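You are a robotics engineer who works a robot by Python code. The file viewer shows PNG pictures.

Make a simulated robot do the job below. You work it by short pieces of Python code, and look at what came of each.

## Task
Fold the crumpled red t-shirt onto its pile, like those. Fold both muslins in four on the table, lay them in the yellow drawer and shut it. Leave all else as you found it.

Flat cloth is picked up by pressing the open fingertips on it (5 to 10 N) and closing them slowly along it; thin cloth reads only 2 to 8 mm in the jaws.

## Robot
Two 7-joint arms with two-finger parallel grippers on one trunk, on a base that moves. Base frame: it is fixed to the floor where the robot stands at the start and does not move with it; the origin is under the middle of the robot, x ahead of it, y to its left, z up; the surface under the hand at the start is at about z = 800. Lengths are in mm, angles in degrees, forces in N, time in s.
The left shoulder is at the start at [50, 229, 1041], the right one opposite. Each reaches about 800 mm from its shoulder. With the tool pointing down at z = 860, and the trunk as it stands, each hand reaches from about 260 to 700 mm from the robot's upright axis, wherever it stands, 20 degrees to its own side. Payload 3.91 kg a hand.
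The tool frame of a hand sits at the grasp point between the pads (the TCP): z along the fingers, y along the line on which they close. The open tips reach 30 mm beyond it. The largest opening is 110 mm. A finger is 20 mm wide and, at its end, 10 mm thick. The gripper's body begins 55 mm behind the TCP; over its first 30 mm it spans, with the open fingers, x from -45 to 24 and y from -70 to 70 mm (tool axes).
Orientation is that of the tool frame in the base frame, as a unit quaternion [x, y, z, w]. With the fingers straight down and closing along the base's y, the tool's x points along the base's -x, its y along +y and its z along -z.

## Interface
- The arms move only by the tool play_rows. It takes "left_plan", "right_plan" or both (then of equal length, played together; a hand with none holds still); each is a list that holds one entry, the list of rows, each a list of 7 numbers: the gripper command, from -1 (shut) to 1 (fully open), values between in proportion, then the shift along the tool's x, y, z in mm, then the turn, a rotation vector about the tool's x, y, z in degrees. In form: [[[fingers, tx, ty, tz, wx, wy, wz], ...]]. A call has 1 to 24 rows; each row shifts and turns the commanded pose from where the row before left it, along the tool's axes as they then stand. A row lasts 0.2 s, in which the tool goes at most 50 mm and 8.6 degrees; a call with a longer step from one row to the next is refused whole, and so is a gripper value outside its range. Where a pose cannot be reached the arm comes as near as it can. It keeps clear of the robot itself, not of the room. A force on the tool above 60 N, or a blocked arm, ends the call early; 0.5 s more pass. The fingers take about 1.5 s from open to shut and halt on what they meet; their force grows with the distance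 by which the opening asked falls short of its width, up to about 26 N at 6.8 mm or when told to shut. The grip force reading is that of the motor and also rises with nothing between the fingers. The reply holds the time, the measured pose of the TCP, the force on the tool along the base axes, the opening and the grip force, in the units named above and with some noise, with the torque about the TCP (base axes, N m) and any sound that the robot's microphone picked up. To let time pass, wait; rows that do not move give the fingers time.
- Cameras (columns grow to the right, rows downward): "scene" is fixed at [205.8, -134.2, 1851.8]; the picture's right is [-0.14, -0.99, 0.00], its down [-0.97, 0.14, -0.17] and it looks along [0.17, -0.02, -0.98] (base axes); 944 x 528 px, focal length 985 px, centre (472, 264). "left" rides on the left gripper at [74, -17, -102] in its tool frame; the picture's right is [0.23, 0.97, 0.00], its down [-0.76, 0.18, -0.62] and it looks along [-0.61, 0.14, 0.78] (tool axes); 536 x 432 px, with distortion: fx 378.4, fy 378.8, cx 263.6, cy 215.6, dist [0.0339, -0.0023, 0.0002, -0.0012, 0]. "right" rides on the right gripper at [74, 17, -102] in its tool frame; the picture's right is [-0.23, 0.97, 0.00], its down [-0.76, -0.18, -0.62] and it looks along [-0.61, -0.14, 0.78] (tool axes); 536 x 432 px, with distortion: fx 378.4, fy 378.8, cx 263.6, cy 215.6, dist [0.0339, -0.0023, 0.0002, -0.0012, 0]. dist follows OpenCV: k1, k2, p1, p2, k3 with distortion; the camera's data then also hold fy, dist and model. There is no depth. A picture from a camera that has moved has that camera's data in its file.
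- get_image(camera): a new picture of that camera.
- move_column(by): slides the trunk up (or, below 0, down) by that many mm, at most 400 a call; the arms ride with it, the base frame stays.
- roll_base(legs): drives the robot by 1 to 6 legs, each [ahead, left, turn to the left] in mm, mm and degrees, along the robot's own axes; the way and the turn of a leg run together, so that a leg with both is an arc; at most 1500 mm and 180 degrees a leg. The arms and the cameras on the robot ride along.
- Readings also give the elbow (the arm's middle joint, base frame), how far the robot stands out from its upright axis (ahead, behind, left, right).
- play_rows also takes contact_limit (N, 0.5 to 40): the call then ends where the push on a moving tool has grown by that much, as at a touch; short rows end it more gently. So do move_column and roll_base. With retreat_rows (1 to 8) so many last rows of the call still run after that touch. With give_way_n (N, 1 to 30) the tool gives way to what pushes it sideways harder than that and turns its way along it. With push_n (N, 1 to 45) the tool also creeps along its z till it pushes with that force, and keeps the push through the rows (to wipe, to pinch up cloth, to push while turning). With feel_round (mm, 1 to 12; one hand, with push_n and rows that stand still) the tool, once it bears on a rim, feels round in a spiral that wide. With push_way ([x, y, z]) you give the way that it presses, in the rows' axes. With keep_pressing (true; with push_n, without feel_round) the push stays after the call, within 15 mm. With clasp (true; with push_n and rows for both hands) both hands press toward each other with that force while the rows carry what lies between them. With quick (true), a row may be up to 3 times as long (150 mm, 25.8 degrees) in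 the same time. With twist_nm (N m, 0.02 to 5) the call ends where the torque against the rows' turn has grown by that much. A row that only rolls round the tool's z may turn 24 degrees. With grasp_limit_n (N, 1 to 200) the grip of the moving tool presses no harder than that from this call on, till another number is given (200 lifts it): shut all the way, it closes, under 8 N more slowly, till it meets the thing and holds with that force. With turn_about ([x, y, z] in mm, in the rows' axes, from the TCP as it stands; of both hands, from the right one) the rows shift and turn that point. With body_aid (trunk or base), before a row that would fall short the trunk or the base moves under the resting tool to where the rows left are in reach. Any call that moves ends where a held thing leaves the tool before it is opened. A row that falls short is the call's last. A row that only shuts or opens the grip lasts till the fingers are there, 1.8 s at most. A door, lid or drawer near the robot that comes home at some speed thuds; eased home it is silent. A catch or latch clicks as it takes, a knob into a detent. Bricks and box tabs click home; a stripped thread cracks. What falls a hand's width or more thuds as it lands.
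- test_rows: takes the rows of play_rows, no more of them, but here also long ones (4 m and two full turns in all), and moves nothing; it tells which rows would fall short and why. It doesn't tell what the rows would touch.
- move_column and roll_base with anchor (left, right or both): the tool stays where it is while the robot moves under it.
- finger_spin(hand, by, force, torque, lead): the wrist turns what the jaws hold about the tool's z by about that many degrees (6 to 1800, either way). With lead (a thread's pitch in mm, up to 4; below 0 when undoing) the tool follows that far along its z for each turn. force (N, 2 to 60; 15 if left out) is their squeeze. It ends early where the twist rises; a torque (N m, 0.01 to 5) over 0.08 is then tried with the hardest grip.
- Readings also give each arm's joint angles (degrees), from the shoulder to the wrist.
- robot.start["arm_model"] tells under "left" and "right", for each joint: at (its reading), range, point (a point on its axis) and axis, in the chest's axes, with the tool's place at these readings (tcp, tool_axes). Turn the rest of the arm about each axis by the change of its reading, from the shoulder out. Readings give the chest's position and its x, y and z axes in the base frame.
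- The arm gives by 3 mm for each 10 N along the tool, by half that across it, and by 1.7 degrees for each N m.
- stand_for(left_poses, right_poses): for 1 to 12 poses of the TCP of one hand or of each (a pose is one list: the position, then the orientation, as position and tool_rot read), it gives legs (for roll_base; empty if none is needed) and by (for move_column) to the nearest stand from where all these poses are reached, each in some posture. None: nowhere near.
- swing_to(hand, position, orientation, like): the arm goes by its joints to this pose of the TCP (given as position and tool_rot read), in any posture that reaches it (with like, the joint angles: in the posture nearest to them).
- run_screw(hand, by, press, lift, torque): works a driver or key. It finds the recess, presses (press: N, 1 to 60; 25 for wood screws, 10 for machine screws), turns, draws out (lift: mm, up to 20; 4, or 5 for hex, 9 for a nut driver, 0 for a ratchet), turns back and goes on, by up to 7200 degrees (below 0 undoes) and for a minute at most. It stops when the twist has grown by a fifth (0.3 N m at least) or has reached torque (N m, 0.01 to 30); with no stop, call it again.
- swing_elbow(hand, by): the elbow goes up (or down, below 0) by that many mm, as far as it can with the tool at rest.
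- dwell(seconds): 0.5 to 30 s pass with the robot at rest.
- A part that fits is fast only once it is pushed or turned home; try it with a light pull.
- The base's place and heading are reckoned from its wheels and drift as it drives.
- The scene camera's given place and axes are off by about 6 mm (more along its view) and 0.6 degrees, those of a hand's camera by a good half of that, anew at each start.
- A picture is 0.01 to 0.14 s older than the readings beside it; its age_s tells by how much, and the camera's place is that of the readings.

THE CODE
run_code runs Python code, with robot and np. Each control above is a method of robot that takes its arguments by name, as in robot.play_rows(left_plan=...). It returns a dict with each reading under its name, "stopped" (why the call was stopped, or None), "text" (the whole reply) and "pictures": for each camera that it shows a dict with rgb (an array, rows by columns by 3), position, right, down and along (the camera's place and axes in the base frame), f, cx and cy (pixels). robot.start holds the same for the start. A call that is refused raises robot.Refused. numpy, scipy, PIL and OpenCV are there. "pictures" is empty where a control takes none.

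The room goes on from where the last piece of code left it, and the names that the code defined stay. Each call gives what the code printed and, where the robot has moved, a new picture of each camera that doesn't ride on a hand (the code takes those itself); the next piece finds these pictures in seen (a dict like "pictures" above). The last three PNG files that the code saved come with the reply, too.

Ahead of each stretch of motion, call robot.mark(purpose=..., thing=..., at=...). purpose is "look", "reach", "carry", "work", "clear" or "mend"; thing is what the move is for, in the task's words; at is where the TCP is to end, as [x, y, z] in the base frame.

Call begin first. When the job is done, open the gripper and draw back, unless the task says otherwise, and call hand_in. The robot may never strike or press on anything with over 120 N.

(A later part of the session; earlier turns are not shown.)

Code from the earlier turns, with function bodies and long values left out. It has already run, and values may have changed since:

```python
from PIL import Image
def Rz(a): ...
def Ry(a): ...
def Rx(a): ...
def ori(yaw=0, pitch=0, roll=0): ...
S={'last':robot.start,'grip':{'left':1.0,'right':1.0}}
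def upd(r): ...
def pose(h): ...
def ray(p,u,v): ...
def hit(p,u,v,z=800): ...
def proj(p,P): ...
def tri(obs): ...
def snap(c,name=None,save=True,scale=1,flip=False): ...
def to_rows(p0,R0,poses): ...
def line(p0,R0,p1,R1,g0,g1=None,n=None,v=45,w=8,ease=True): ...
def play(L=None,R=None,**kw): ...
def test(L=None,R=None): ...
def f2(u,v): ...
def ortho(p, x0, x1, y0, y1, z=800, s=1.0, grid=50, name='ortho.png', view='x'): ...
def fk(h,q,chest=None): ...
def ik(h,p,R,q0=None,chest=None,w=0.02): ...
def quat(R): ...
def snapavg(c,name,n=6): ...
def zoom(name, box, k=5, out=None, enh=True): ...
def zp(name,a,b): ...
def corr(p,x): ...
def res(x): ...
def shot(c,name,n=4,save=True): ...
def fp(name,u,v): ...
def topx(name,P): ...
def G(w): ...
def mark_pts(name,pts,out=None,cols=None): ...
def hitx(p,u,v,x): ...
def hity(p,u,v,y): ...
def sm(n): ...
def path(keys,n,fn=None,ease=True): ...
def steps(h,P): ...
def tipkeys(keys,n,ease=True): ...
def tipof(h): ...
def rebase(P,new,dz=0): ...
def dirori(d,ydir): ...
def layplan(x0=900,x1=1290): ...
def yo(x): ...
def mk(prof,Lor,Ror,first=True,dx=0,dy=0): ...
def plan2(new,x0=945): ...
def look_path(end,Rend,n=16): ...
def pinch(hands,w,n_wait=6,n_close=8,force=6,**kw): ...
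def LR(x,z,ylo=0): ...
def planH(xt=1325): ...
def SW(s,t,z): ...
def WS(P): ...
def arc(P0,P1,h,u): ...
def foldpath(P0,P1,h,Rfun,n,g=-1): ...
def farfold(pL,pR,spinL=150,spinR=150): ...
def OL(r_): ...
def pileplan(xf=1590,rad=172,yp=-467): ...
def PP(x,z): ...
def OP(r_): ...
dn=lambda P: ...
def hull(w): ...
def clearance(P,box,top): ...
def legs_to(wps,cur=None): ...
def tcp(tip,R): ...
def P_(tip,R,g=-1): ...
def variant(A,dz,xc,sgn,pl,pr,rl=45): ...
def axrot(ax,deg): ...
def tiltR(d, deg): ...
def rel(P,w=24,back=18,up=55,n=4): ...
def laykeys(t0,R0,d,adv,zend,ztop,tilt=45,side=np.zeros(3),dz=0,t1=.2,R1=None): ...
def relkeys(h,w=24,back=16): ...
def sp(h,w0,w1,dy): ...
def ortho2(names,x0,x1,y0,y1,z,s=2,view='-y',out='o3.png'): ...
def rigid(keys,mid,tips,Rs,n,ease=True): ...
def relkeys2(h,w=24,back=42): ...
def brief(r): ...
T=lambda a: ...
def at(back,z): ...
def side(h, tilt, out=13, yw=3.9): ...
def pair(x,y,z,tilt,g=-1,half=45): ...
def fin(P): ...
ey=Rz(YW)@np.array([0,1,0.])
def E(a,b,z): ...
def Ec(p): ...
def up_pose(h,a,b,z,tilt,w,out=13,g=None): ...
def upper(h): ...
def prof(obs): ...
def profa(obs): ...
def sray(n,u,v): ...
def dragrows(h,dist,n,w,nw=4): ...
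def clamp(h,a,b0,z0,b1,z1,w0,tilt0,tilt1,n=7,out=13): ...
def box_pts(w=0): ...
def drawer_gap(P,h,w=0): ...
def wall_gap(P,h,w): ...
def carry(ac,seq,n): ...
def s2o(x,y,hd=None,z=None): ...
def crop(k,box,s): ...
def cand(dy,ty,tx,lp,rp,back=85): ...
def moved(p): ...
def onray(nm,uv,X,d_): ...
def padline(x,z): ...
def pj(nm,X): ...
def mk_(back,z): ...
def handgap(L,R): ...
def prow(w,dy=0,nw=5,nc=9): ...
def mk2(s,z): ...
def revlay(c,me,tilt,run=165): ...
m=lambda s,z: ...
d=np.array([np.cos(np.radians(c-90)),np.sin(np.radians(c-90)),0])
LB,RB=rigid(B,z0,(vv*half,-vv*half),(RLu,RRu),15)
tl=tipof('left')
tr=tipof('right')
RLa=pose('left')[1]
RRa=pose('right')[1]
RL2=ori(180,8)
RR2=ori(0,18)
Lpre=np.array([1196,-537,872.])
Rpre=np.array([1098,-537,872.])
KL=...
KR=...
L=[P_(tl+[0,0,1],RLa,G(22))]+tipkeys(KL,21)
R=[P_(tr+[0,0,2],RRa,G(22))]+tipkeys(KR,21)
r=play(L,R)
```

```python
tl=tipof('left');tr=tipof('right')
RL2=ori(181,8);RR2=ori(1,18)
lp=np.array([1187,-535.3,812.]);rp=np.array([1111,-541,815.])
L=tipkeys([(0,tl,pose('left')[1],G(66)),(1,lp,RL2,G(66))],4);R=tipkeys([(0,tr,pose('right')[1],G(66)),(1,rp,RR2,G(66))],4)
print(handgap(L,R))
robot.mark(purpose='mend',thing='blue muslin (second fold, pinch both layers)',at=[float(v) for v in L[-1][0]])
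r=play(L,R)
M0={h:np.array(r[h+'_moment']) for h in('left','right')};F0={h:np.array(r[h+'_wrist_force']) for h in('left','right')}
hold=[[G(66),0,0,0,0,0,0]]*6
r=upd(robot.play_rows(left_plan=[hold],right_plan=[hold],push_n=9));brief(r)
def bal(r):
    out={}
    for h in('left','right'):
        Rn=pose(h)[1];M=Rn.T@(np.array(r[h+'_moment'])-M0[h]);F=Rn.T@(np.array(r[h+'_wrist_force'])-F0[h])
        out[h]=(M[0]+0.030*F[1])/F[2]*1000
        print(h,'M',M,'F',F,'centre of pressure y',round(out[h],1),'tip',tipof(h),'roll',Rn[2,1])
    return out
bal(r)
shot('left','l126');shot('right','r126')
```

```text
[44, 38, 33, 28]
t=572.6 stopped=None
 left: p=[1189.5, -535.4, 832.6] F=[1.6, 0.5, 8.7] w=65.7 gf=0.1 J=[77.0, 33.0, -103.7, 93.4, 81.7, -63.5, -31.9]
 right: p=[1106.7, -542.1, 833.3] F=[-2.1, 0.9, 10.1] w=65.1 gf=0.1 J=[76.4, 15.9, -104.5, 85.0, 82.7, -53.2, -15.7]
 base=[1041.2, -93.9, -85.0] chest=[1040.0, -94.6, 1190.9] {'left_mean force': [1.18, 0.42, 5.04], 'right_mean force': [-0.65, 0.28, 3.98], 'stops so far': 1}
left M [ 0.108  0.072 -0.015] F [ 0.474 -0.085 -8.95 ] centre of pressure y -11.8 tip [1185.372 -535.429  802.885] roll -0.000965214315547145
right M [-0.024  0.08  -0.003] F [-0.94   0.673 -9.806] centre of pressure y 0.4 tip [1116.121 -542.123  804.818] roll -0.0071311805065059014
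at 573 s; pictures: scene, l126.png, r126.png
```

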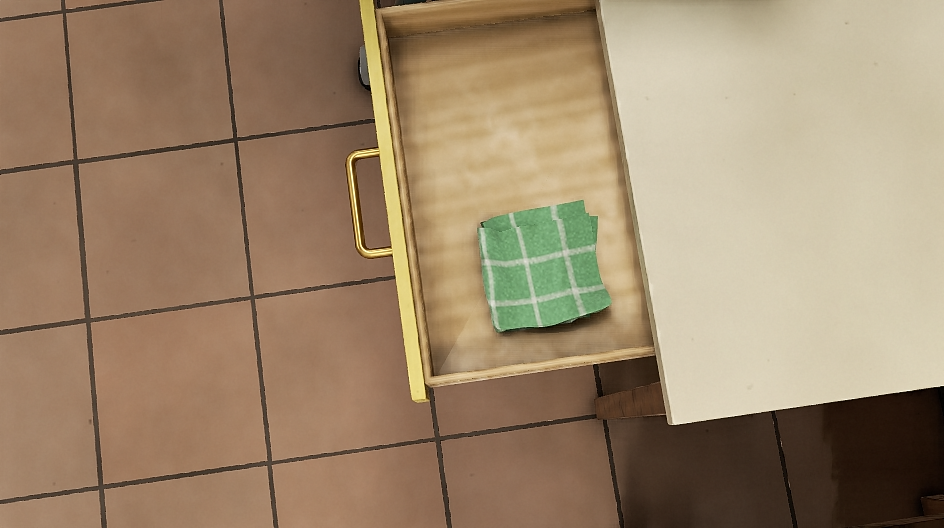

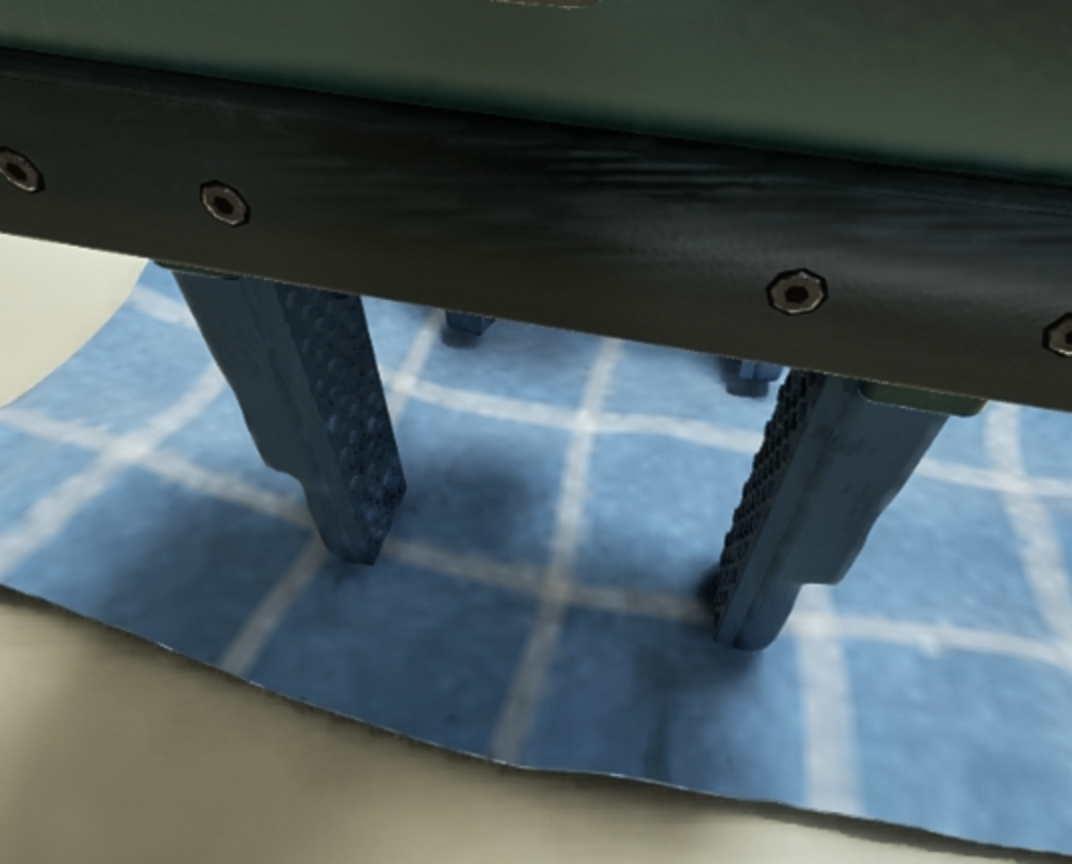

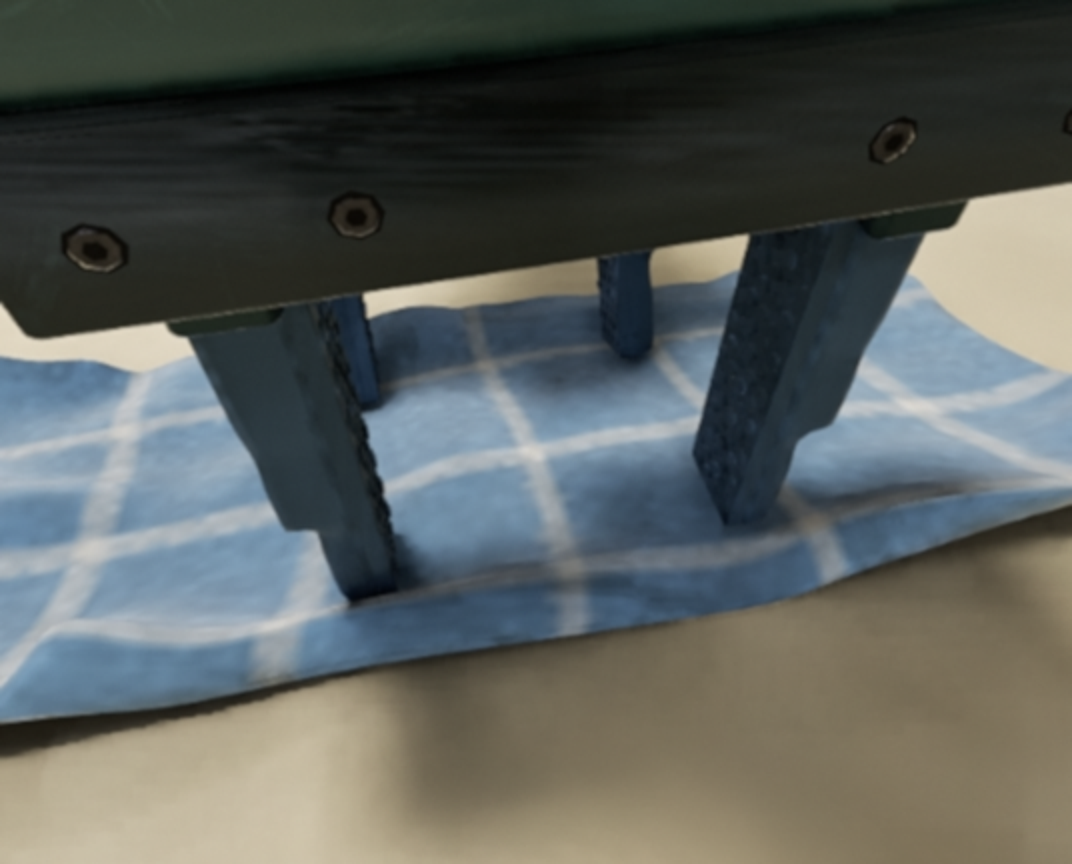

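```python
def crow(w,roll=0,nc=12):
    return [[float(G(w*(1-(i+1)/nc))),0,0,0,roll if i==0 else 0,0,0] for i in range(nc)]+[[-1,0,0,0,0,0,0]]*3
r=upd(robot.play_rows(left_plan=[crow(66,0.12)],right_plan=[crow(66)],push_n=9));S['grip']['left']=S['grip']['right']=-1;brief(r)
shot('left','l127');shot('right','r127')
```

```text
t=581.3 stopped=None
 left: p=[1188.6, -535.8, 832.4] F=[-0.4, -0.2, 9.1] w=9.0 gf=25.7 J=[76.9, 33.0, -103.5, 93.5, 81.3, -63.3, -31.7]
 right: p=[1108.3, -541.5, 833.4] F=[0.0, 0.8, 9.2] w=5.5 gf=3.3 J=[76.2, 15.6, -104.2, 84.5, 83.0, -53.6, -16.2]
 base=[1041.3, -93.9, -85.0] chest=[1040.0, -94.6, 1190.9] {'left_mean force': [-0.27, 0.1, 9.0], 'right_mean force': [-0.06, 0.63, 9.24], 'stops so far': 1}
at 581 s; pictures: scene, l127.png, r127.png
```

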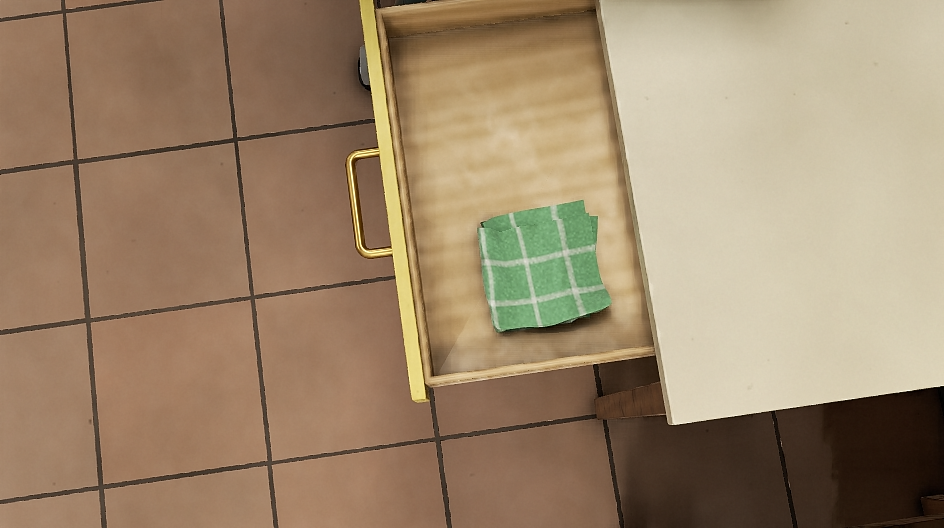

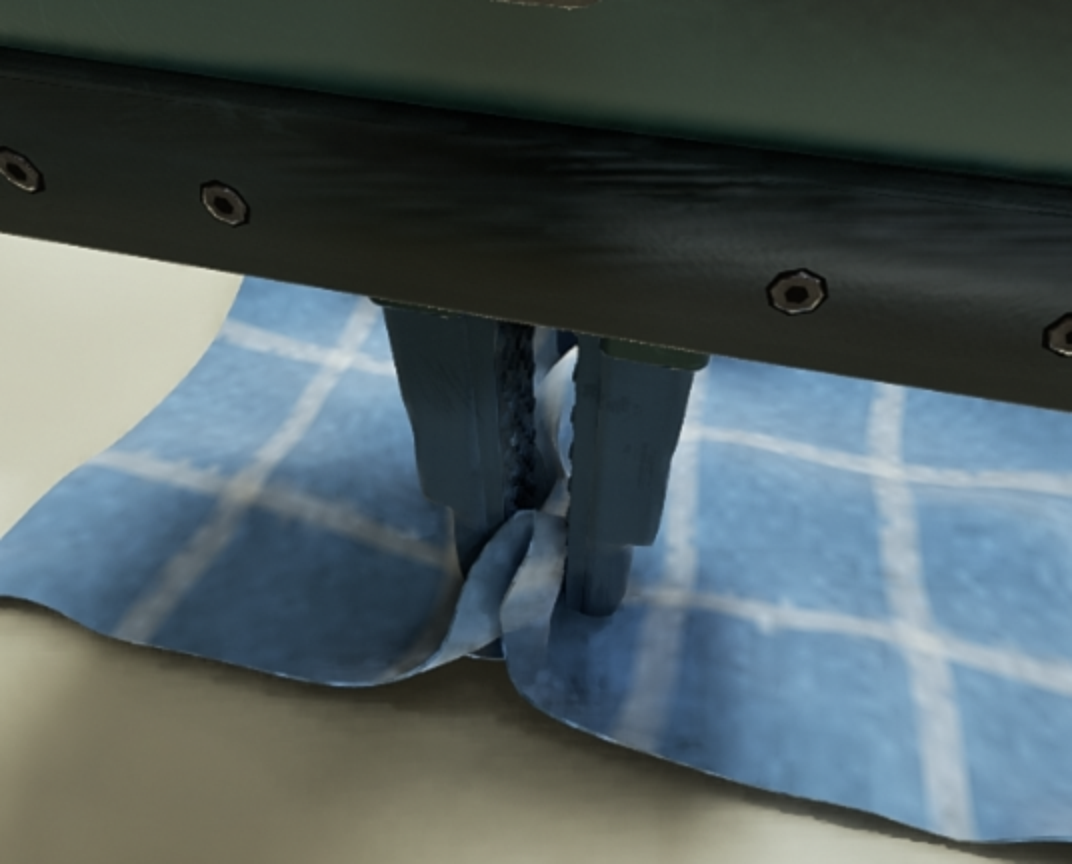

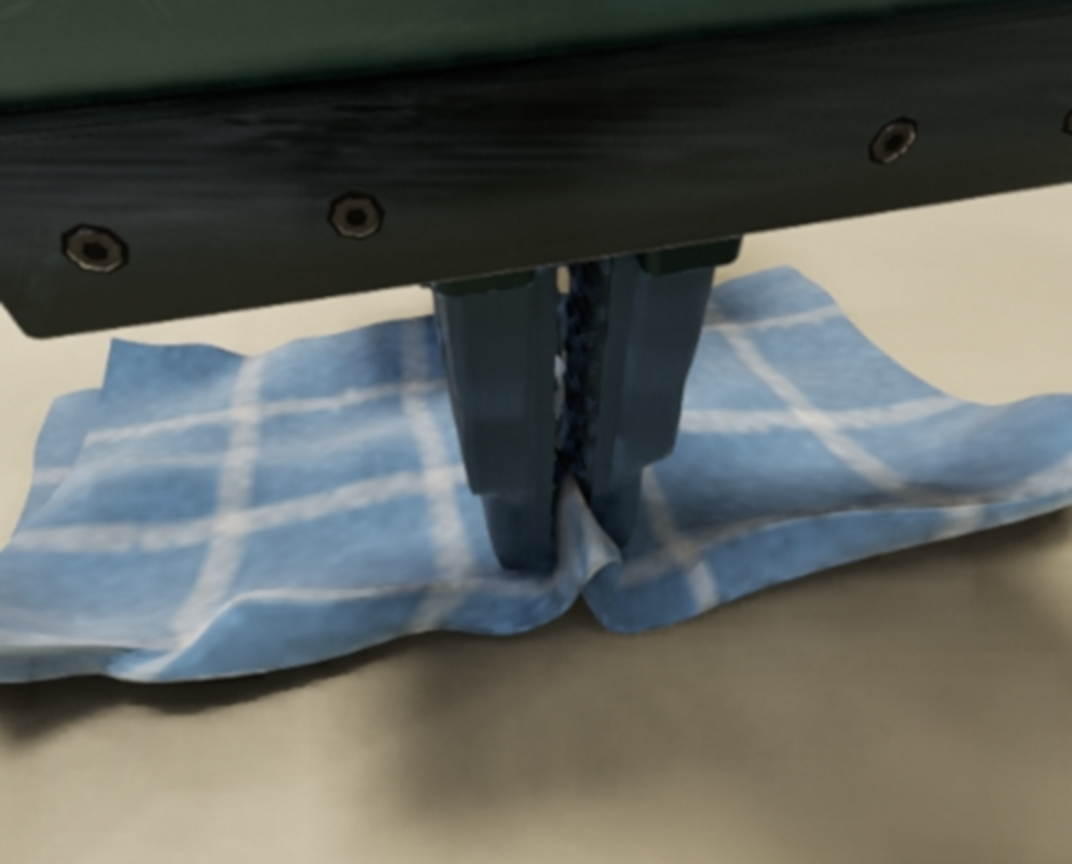

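```python
Image.open('l127.png').crop((360,320,720,740)).resize((1080,1260),Image.BICUBIC).point(lambda v:int(255*(v/255)**0.6)).save('z1.png')
Image.open('r127.png').crop((420,330,760,680)).resize((1020,1050),Image.BICUBIC).point(lambda v:int(255*(v/255)**0.6)).save('z2.png')
for uv in [(485,657),(345,685),(560,718)]: print(np.round(hit(*fp('l127',*uv),z=801)))
for nm in('r125','r127'):
    print(nm)
    for uv in {'r125':[(62,557),(107,505),(845,408)],'r127':[(55,398),(112,338),(790,266)]}[nm]: print(np.round(hit(*fp(nm,*uv),z=803)))
```

```text
[1208. -543.  801.]
[1219. -565.  801.]
[1215. -528.  801.]
r125
[1208. -386.  803.]
[1234. -395.  803.]
[1205. -676.  803.]
r127
[1209. -418.  803.]
[1246. -423.  803.]
[1226. -645.  803.]
at 581 s; pictures: z1.png, z2.png
```

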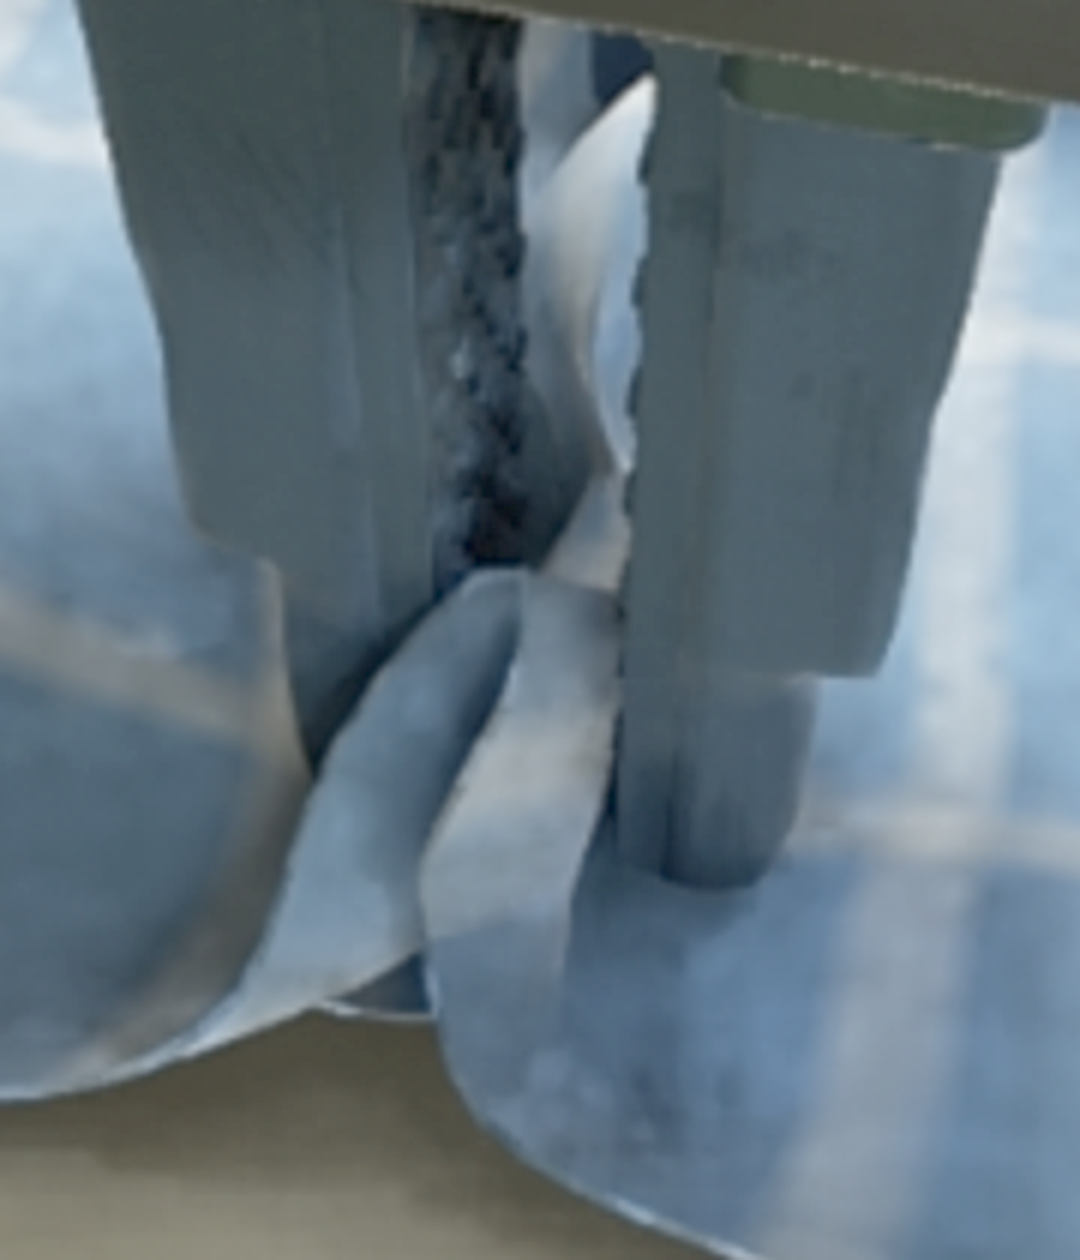

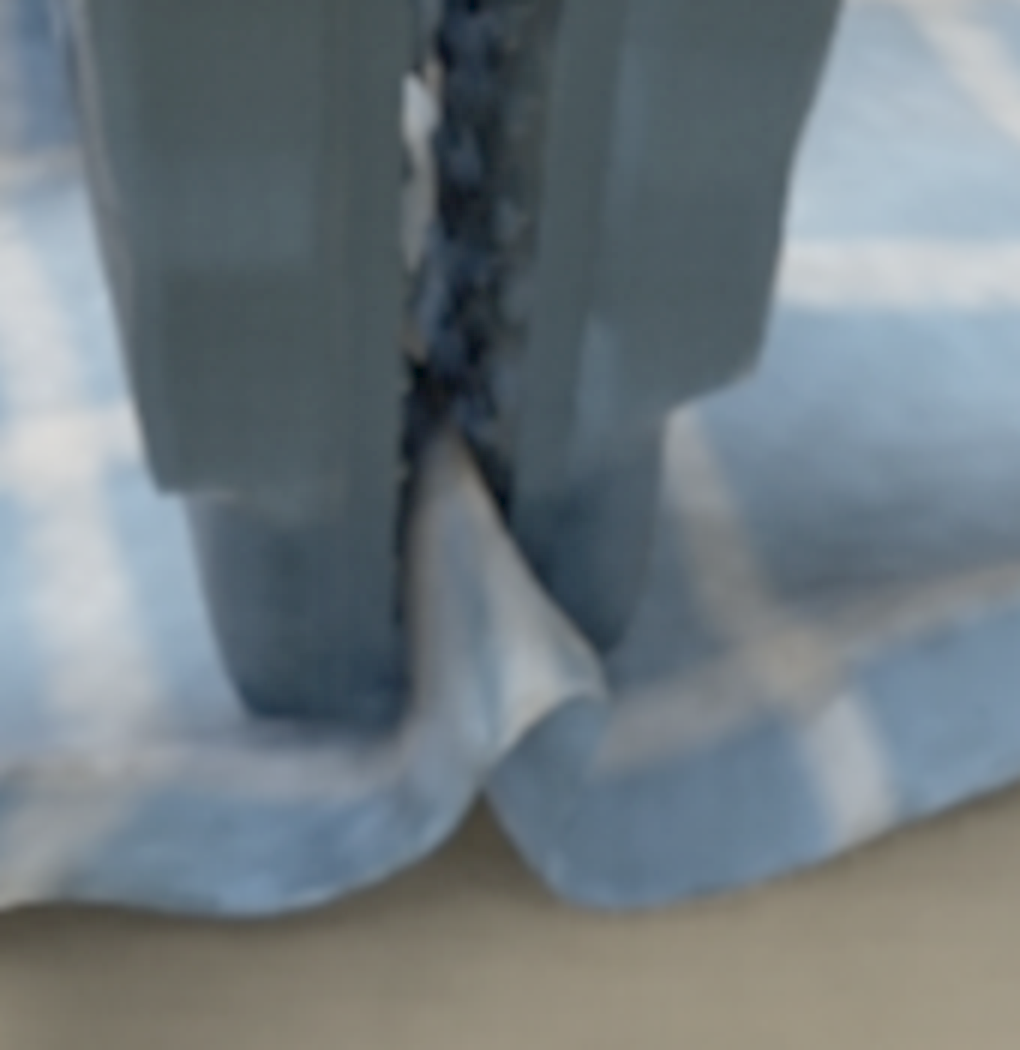

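```python
pl_=pose('left');pr_=pose('right')
r=play([(pl_[0]+[0,0,1],pl_[1],-1)]*2,[(pr_[0]+[0,0,1],pr_[1],-1)]*2);brief(r)
tl=tipof('left');tr=tipof('right');RL0=pose('left')[1];RR0=pose('right')[1];mid=(tl+tr)/2
L,R=rigid([(0,mid,np.eye(3)),(0.55,mid+[0,0,85],np.eye(3)),(1,mid+[-20,-45,142],Rz(3))],mid,(tl,tr),(RL0,RR0),9)
robot.mark(purpose='mend',thing='blue muslin (second fold)',at=[float(v) for v in L[-1][0]])
r=play(L,R);brief(r)
shot('left','l128');shot('right','r128')
```

```text
t=581.8 stopped=None
 left: p=[1188.6, -535.8, 832.4] F=[-0.5, -0.3, 9.1] w=9.0 gf=26.0 J=[76.9, 33.0, -103.5, 93.5, 81.3, -63.3, -31.7]
 right: p=[1108.3, -541.5, 833.3] F=[-0.1, 0.8, 9.2] w=5.5 gf=3.4 J=[76.2, 15.6, -104.2, 84.5, 83.0, -53.6, -16.2]
 base=[1041.3, -93.9, -85.0] chest=[1040.0, -94.6, 1190.9] {'stops so far': 1}
t=584.0 stopped=None
 left: p=[1168.5, -579.4, 970.3] F=[0.2, 0.2, -0.1] w=8.6 gf=25.8 J=[89.5, 29.4, -95.3, 90.1, 93.7, -77.7, -30.8]
 right: p=[1087.4, -588.6, 971.1] F=[0.2, 0.0, -0.2] w=2.5 gf=26.4 J=[87.9, 19.9, -94.3, 84.5, 96.3, -68.4, -26.1]
 base=[1041.2, -93.9, -85.0] chest=[1040.3, -95.9, 1191.9] {'stops so far': 1}
at 584 s; pictures: scene, l128.png, r128.png
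```

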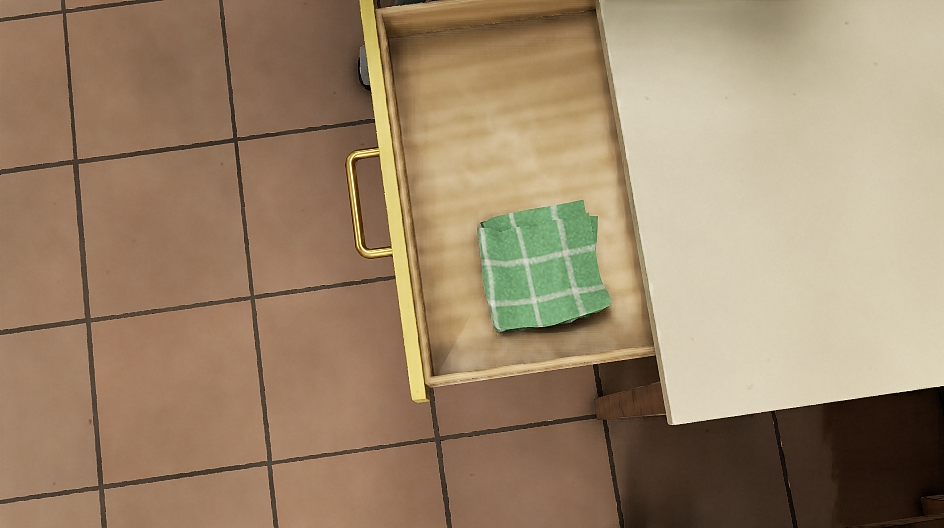

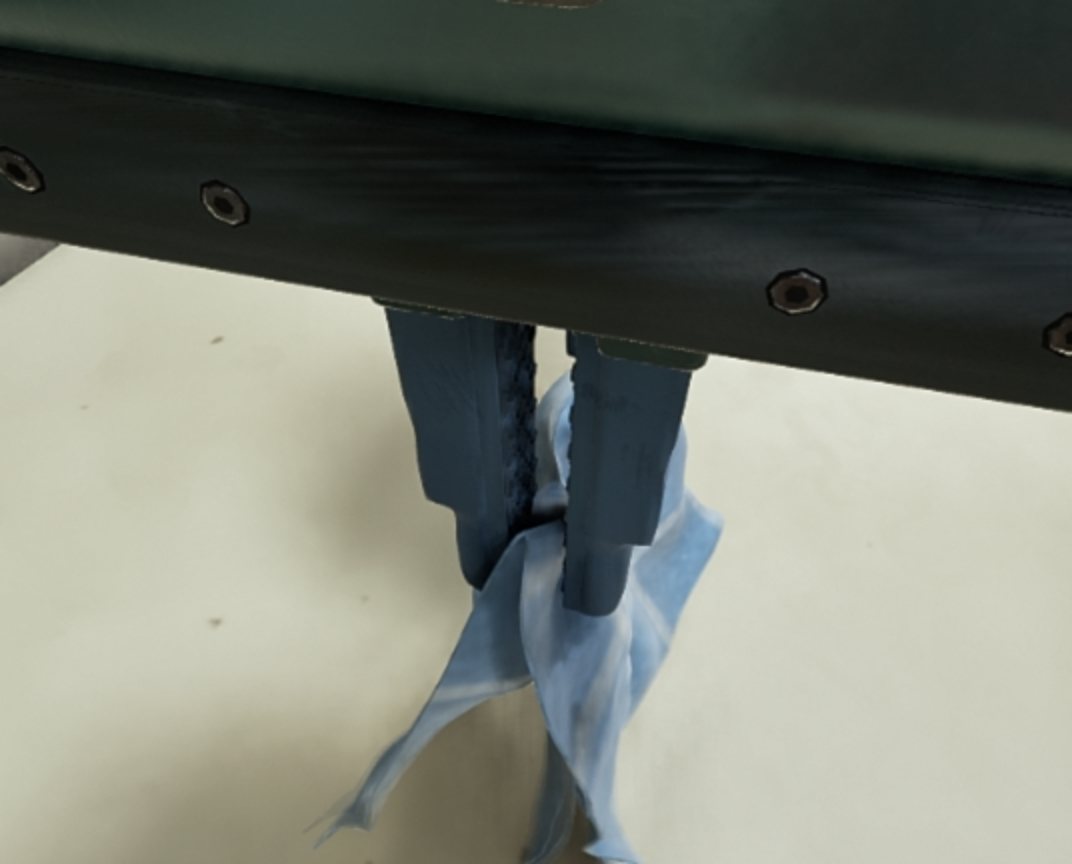

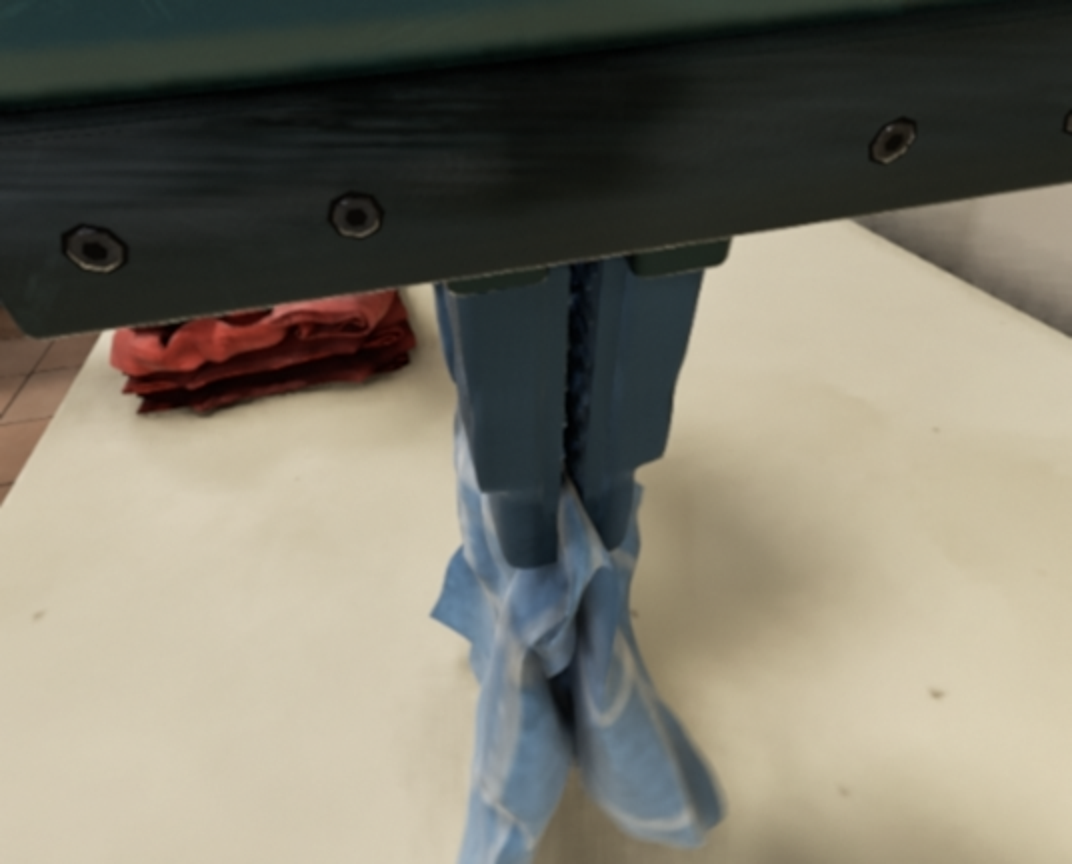

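```python
tl=tipof('left');tr=tipof('right');print(tl,tr)
for nm,pts_ in (('l128',[(722,525),(690,490),(630,720),(600,850),(640,863),(550,740),(525,863),(305,833),(318,845),(365,828),(440,690)]),('r128',[(433,612),(460,548),(475,650),(470,863),(520,850),(700,845),(722,815),(640,485)])):
    for uv in pts_:
        print(nm,uv,[np.round(hit(*fp(nm,*uv),z=z_)[:2]) for z_ in(830,850,880)])
Image.open('l128.png').crop((280,350,760,864)).resize((960,1028),Image.BICUBIC).save('z1.png')
Image.open('r128.png').crop((380,400,780,864)).resize((1000,1160),Image.BICUBIC).save('z2.png')
```

```text
[1164.377 -579.665  940.586] [1096.687 -587.984  942.58 ]
l128 (722, 525) [array([1046., -540.]), array([1063., -542.]), array([1090., -544.])]
l128 (690, 490) [array([1031., -555.]), array([1050., -556.]), array([1079., -556.])]
l128 (630, 720) [array([1136., -558.]), array([1146., -558.]), array([1161., -558.])]
l128 (600, 850) [array([1175., -558.]), array([1182., -558.]), array([1192., -558.])]
l128 (640, 863) [array([1175., -546.]), array([1181., -547.]), array([1192., -549.])]
l128 (550, 740) [array([1150., -580.]), array([1159., -578.]), array([1172., -575.])]
l128 (525, 863) [array([1185., -577.]), array([1191., -575.]), array([1199., -573.])]
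l128 (305, 833) [array([1196., -638.]), array([1201., -631.]), array([1209., -621.])]
l128 (318, 845) [array([1198., -633.]), array([1203., -626.]), array([1210., -617.])]
l128 (365, 828) [array([1190., -622.]), array([1195., -617.]), array([1204., -609.])]
l128 (440, 690) [array([1145., -619.]), array([1155., -613.]), array([1169., -606.])]
r128 (433, 612) [array([1186., -549.]), array([1166., -551.]), array([1137., -555.])]
r128 (460, 548) [array([1219., -561.]), array([1196., -562.]), array([1163., -564.])]
r128 (475, 650) [array([1164., -563.]), array([1147., -564.]), array([1121., -566.])]
r128 (470, 863) [array([1092., -557.]), array([1081., -558.]), array([1066., -561.])]
r128 (520, 850) [array([1093., -571.]), array([1082., -571.]), array([1066., -572.])]
r128 (700, 845) [array([1085., -619.]), array([1075., -615.]), array([1061., -609.])]
r128 (722, 815) [array([1092., -628.]), array([1081., -623.]), array([1066., -616.])]
r128 (640, 485) [array([1242., -644.]), array([1217., -637.]), array([1181., -628.])]
at 584 s; pictures: z1.png, z2.png
```

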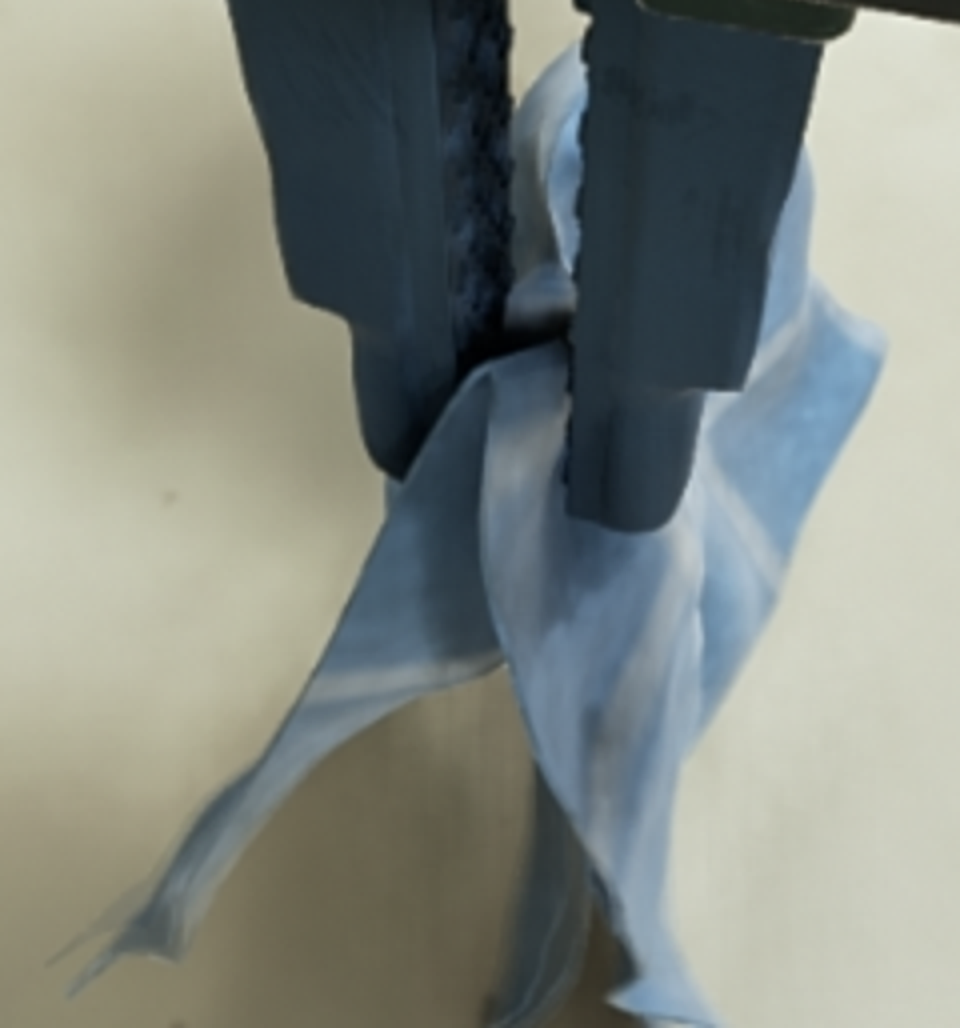

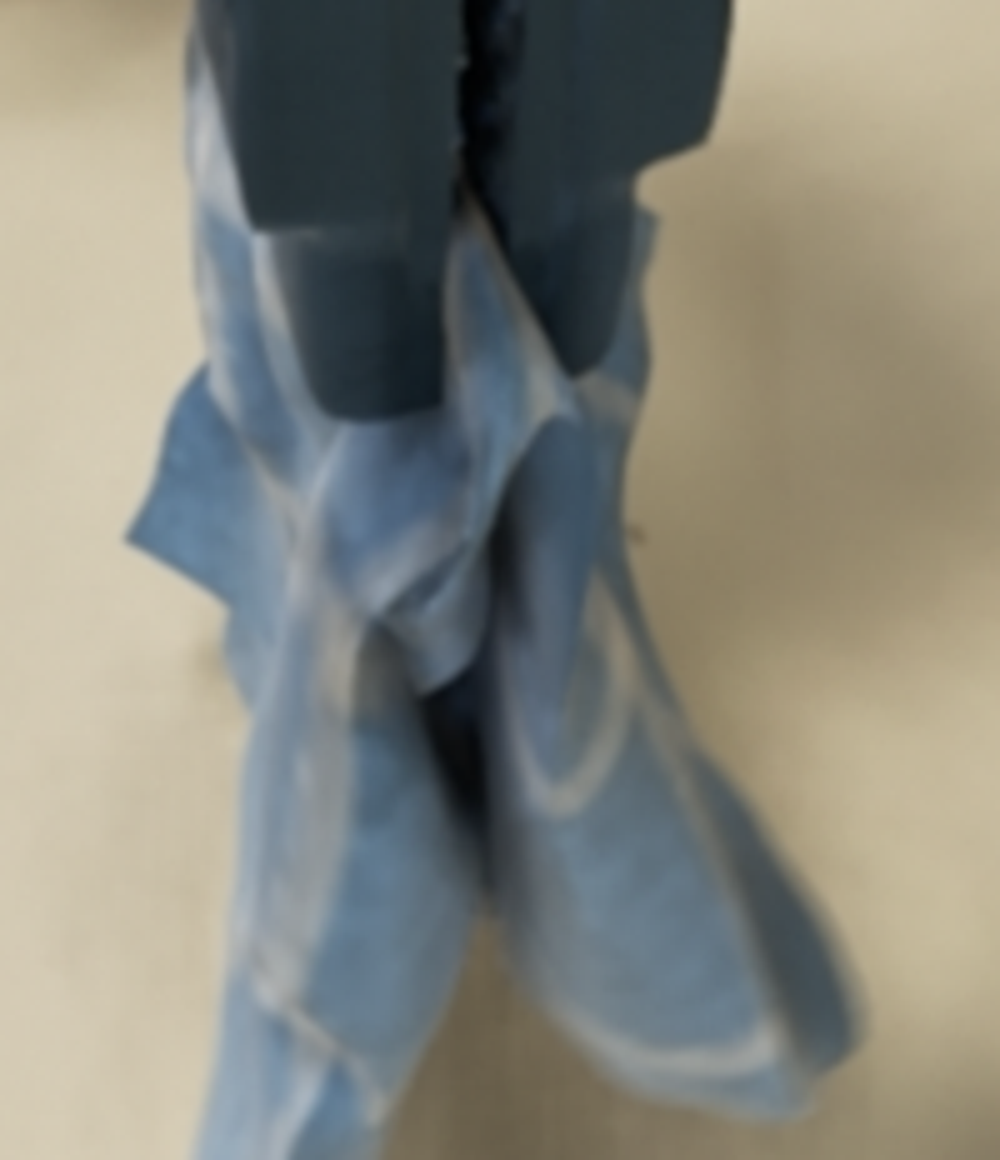

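```python
RL0=pose('left')[1];RR0=pose('right')[1];mid=(tl+tr)/2
aw=-ey  # away from the robot
def m3(back,z): return np.array([1105,-478,0.])+aw*back+[0,0,z]
K2=[(0,mid,np.eye(3)),(0.3,m3(160,940),tiltR(aw,30)),(0.45,m3(128,912),tiltR(aw,38)),(0.6,m3(86,884),tiltR(aw,43)),(0.8,m3(40,845),tiltR(aw,47)),(1,m3(0,817),tiltR(aw,50))]
L,R=rigid(K2,mid,(tl,tr),(RL0,RR0),20)
print(steps('left',L),test(L,R),[c_[1] for c_ in clearance(L[-2:]+R[-2:],(0,1,0,1),0)])
robot.mark(purpose='mend',thing='blue muslin (second fold, lay down on the table)',at=[float(v) for v in L[-1][0]])
r=play(L[:8],R[:8]);brief(r)
shot('left','l129');shot('right','r129');print(tipof('left'),tipof('right'))
```

```text
(np.float64(21.0), np.float64(5.4)) every row is in reach [7, 5, 10, 8]
t=587.1 stopped=None
 left: p=[1152.3, -601.0, 946.7] F=[0.0, 0.1, -0.1] w=8.4 gf=25.8 J=[87.3, 32.0, -103.6, 108.2, 47.7, -63.2, -3.4]
 right: p=[1071.1, -608.8, 950.9] F=[-0.1, 0.3, -0.2] w=2.5 gf=26.1 J=[87.4, 26.9, -104.0, 104.9, 47.6, -54.9, -0.3]
 base=[1041.3, -93.9, -85.0] chest=[1040.4, -95.9, 1191.4] {'stops so far': 1}
[1149.277 -618.185  922.296] [1081.443 -624.436  927.479]
at 587 s; pictures: scene, l129.png, r129.png
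```

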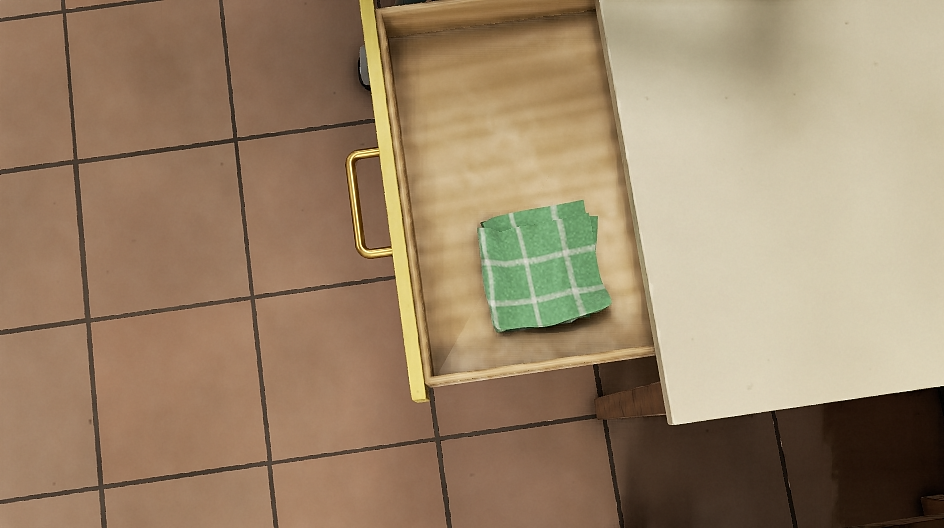

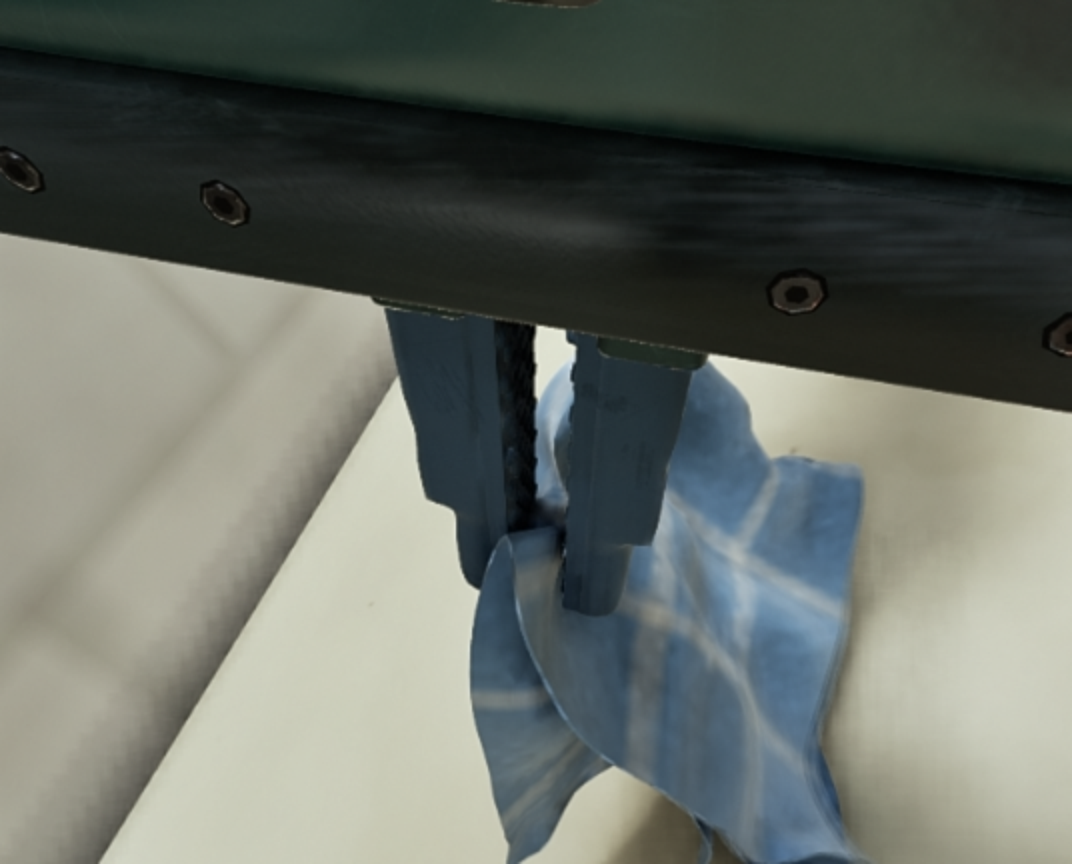

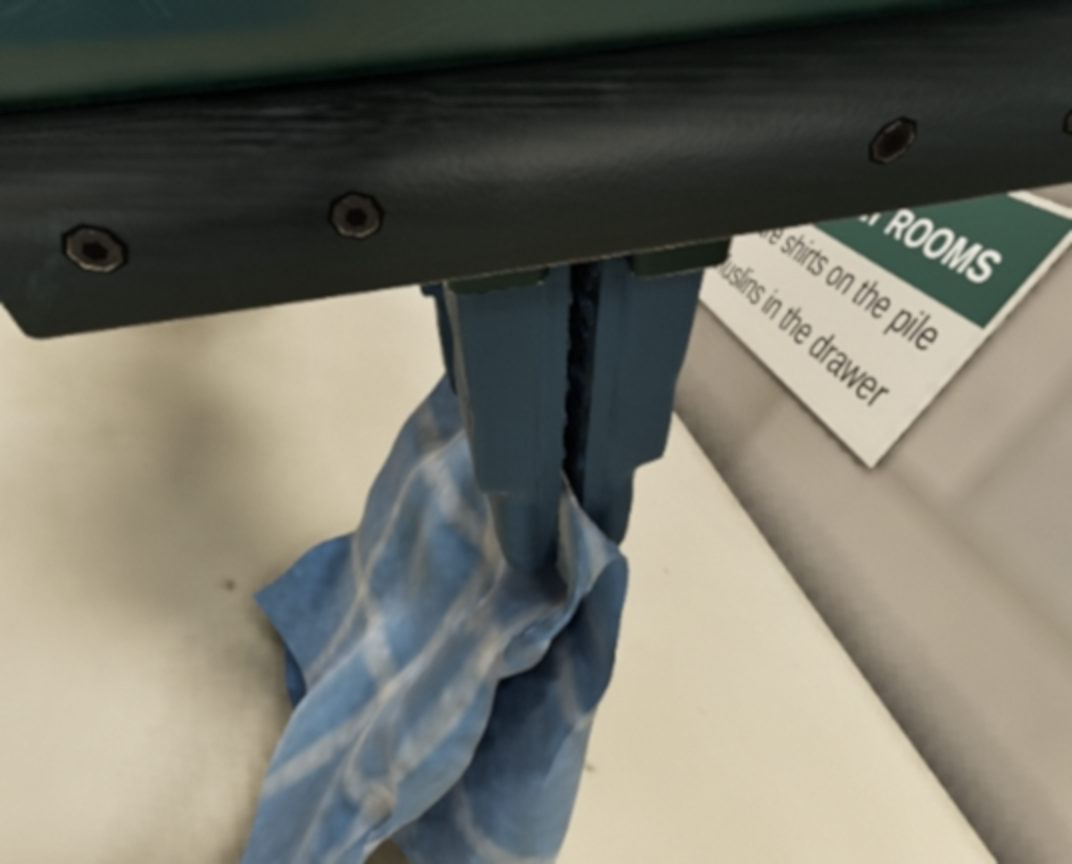

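```python
for nm,pts_ in (('l129',[(862,467),(848,620),(820,730),(845,850),(705,830)]),('r129',[(255,596),(290,690),(350,535),(245,860)])):
    for uv in pts_:
        print(nm,uv,[np.round(hit(*fp(nm,*uv),z=z_)[:2]) for z_ in(802,815,830)])
print(tri([fp('l129',848,612),fp('r129',268,785)]))
```

```text
l129 (862, 467) [array([1014., -598.]), array([1028., -594.]), array([1043., -589.])]
l129 (848, 620) [array([1082., -602.]), array([1091., -598.]), array([1102., -593.])]
l129 (820, 730) [array([1119., -610.]), array([1126., -605.]), array([1134., -599.])]
l129 (845, 850) [array([1151., -602.]), array([1156., -598.]), array([1162., -593.])]
l129 (705, 830) [array([1150., -641.]), array([1155., -634.]), array([1161., -627.])]
r129 (255, 596) [array([1172., -594.]), array([1158., -592.]), array([1142., -589.])]
r129 (290, 690) [array([1136., -612.]), array([1125., -608.]), array([1111., -604.])]
r129 (350, 535) [array([1221., -626.]), array([1204., -622.]), array([1184., -617.])]
r129 (245, 860) [array([1082., -608.]), array([1074., -604.]), array([1065., -601.])]
(array([1090.066, -601.299,  818.176]), [np.float64(4.464623957303625), np.float64(4.464623957303589)])
at 587 s; pictures: none, as the robot has not moved
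```

```python
tl2=tipof('left');tr2=tipof('right');mid2=(tl2+tr2)/2
W0=pose('left')[1]@RL0.T
K3=[(0,mid2,W0),(0.14,m3(122,909),tiltR(aw,40)),(0.4,m3(72,902),tiltR(aw,44)),(0.66,m3(30,866),tiltR(aw,47)),(0.9,m3(-12,826),tiltR(aw,50)),(1,m3(-26,817),tiltR(aw,50))]
L,R=rigid(K3,mid,(tl,tr),(RL0,RR0),15)
tt=test(L,R);print(steps('left',L),tt)
if 'every row' in tt:
    r=play(L[:9],R[:9]);brief(r)
    shot('left','l130');shot('right','r130');print(tipof('left'),tipof('right'))
```

```text
(np.float64(19.5), np.float64(2.3)) every row is in reach
t=590.1 stopped=None
 left: p=[1143.6, -491.7, 892.2] F=[-0.2, 0.2, -0.2] w=8.4 gf=25.2 J=[74.9, 32.6, -113.4, 127.6, 11.6, -79.6, 19.3]
 right: p=[1063.7, -498.9, 895.6] F=[0.3, 0.2, 0.0] w=2.5 gf=25.5 J=[73.9, 26.8, -111.5, 123.7, 10.1, -73.1, 21.6]
 base=[1041.2, -93.9, -85.0] chest=[1040.3, -96.0, 1191.6] {'stops so far': 1}
[1141.078 -513.502  871.747] [1074.454 -518.83   875.924]
at 590 s; pictures: scene, l130.png, r130.png
```

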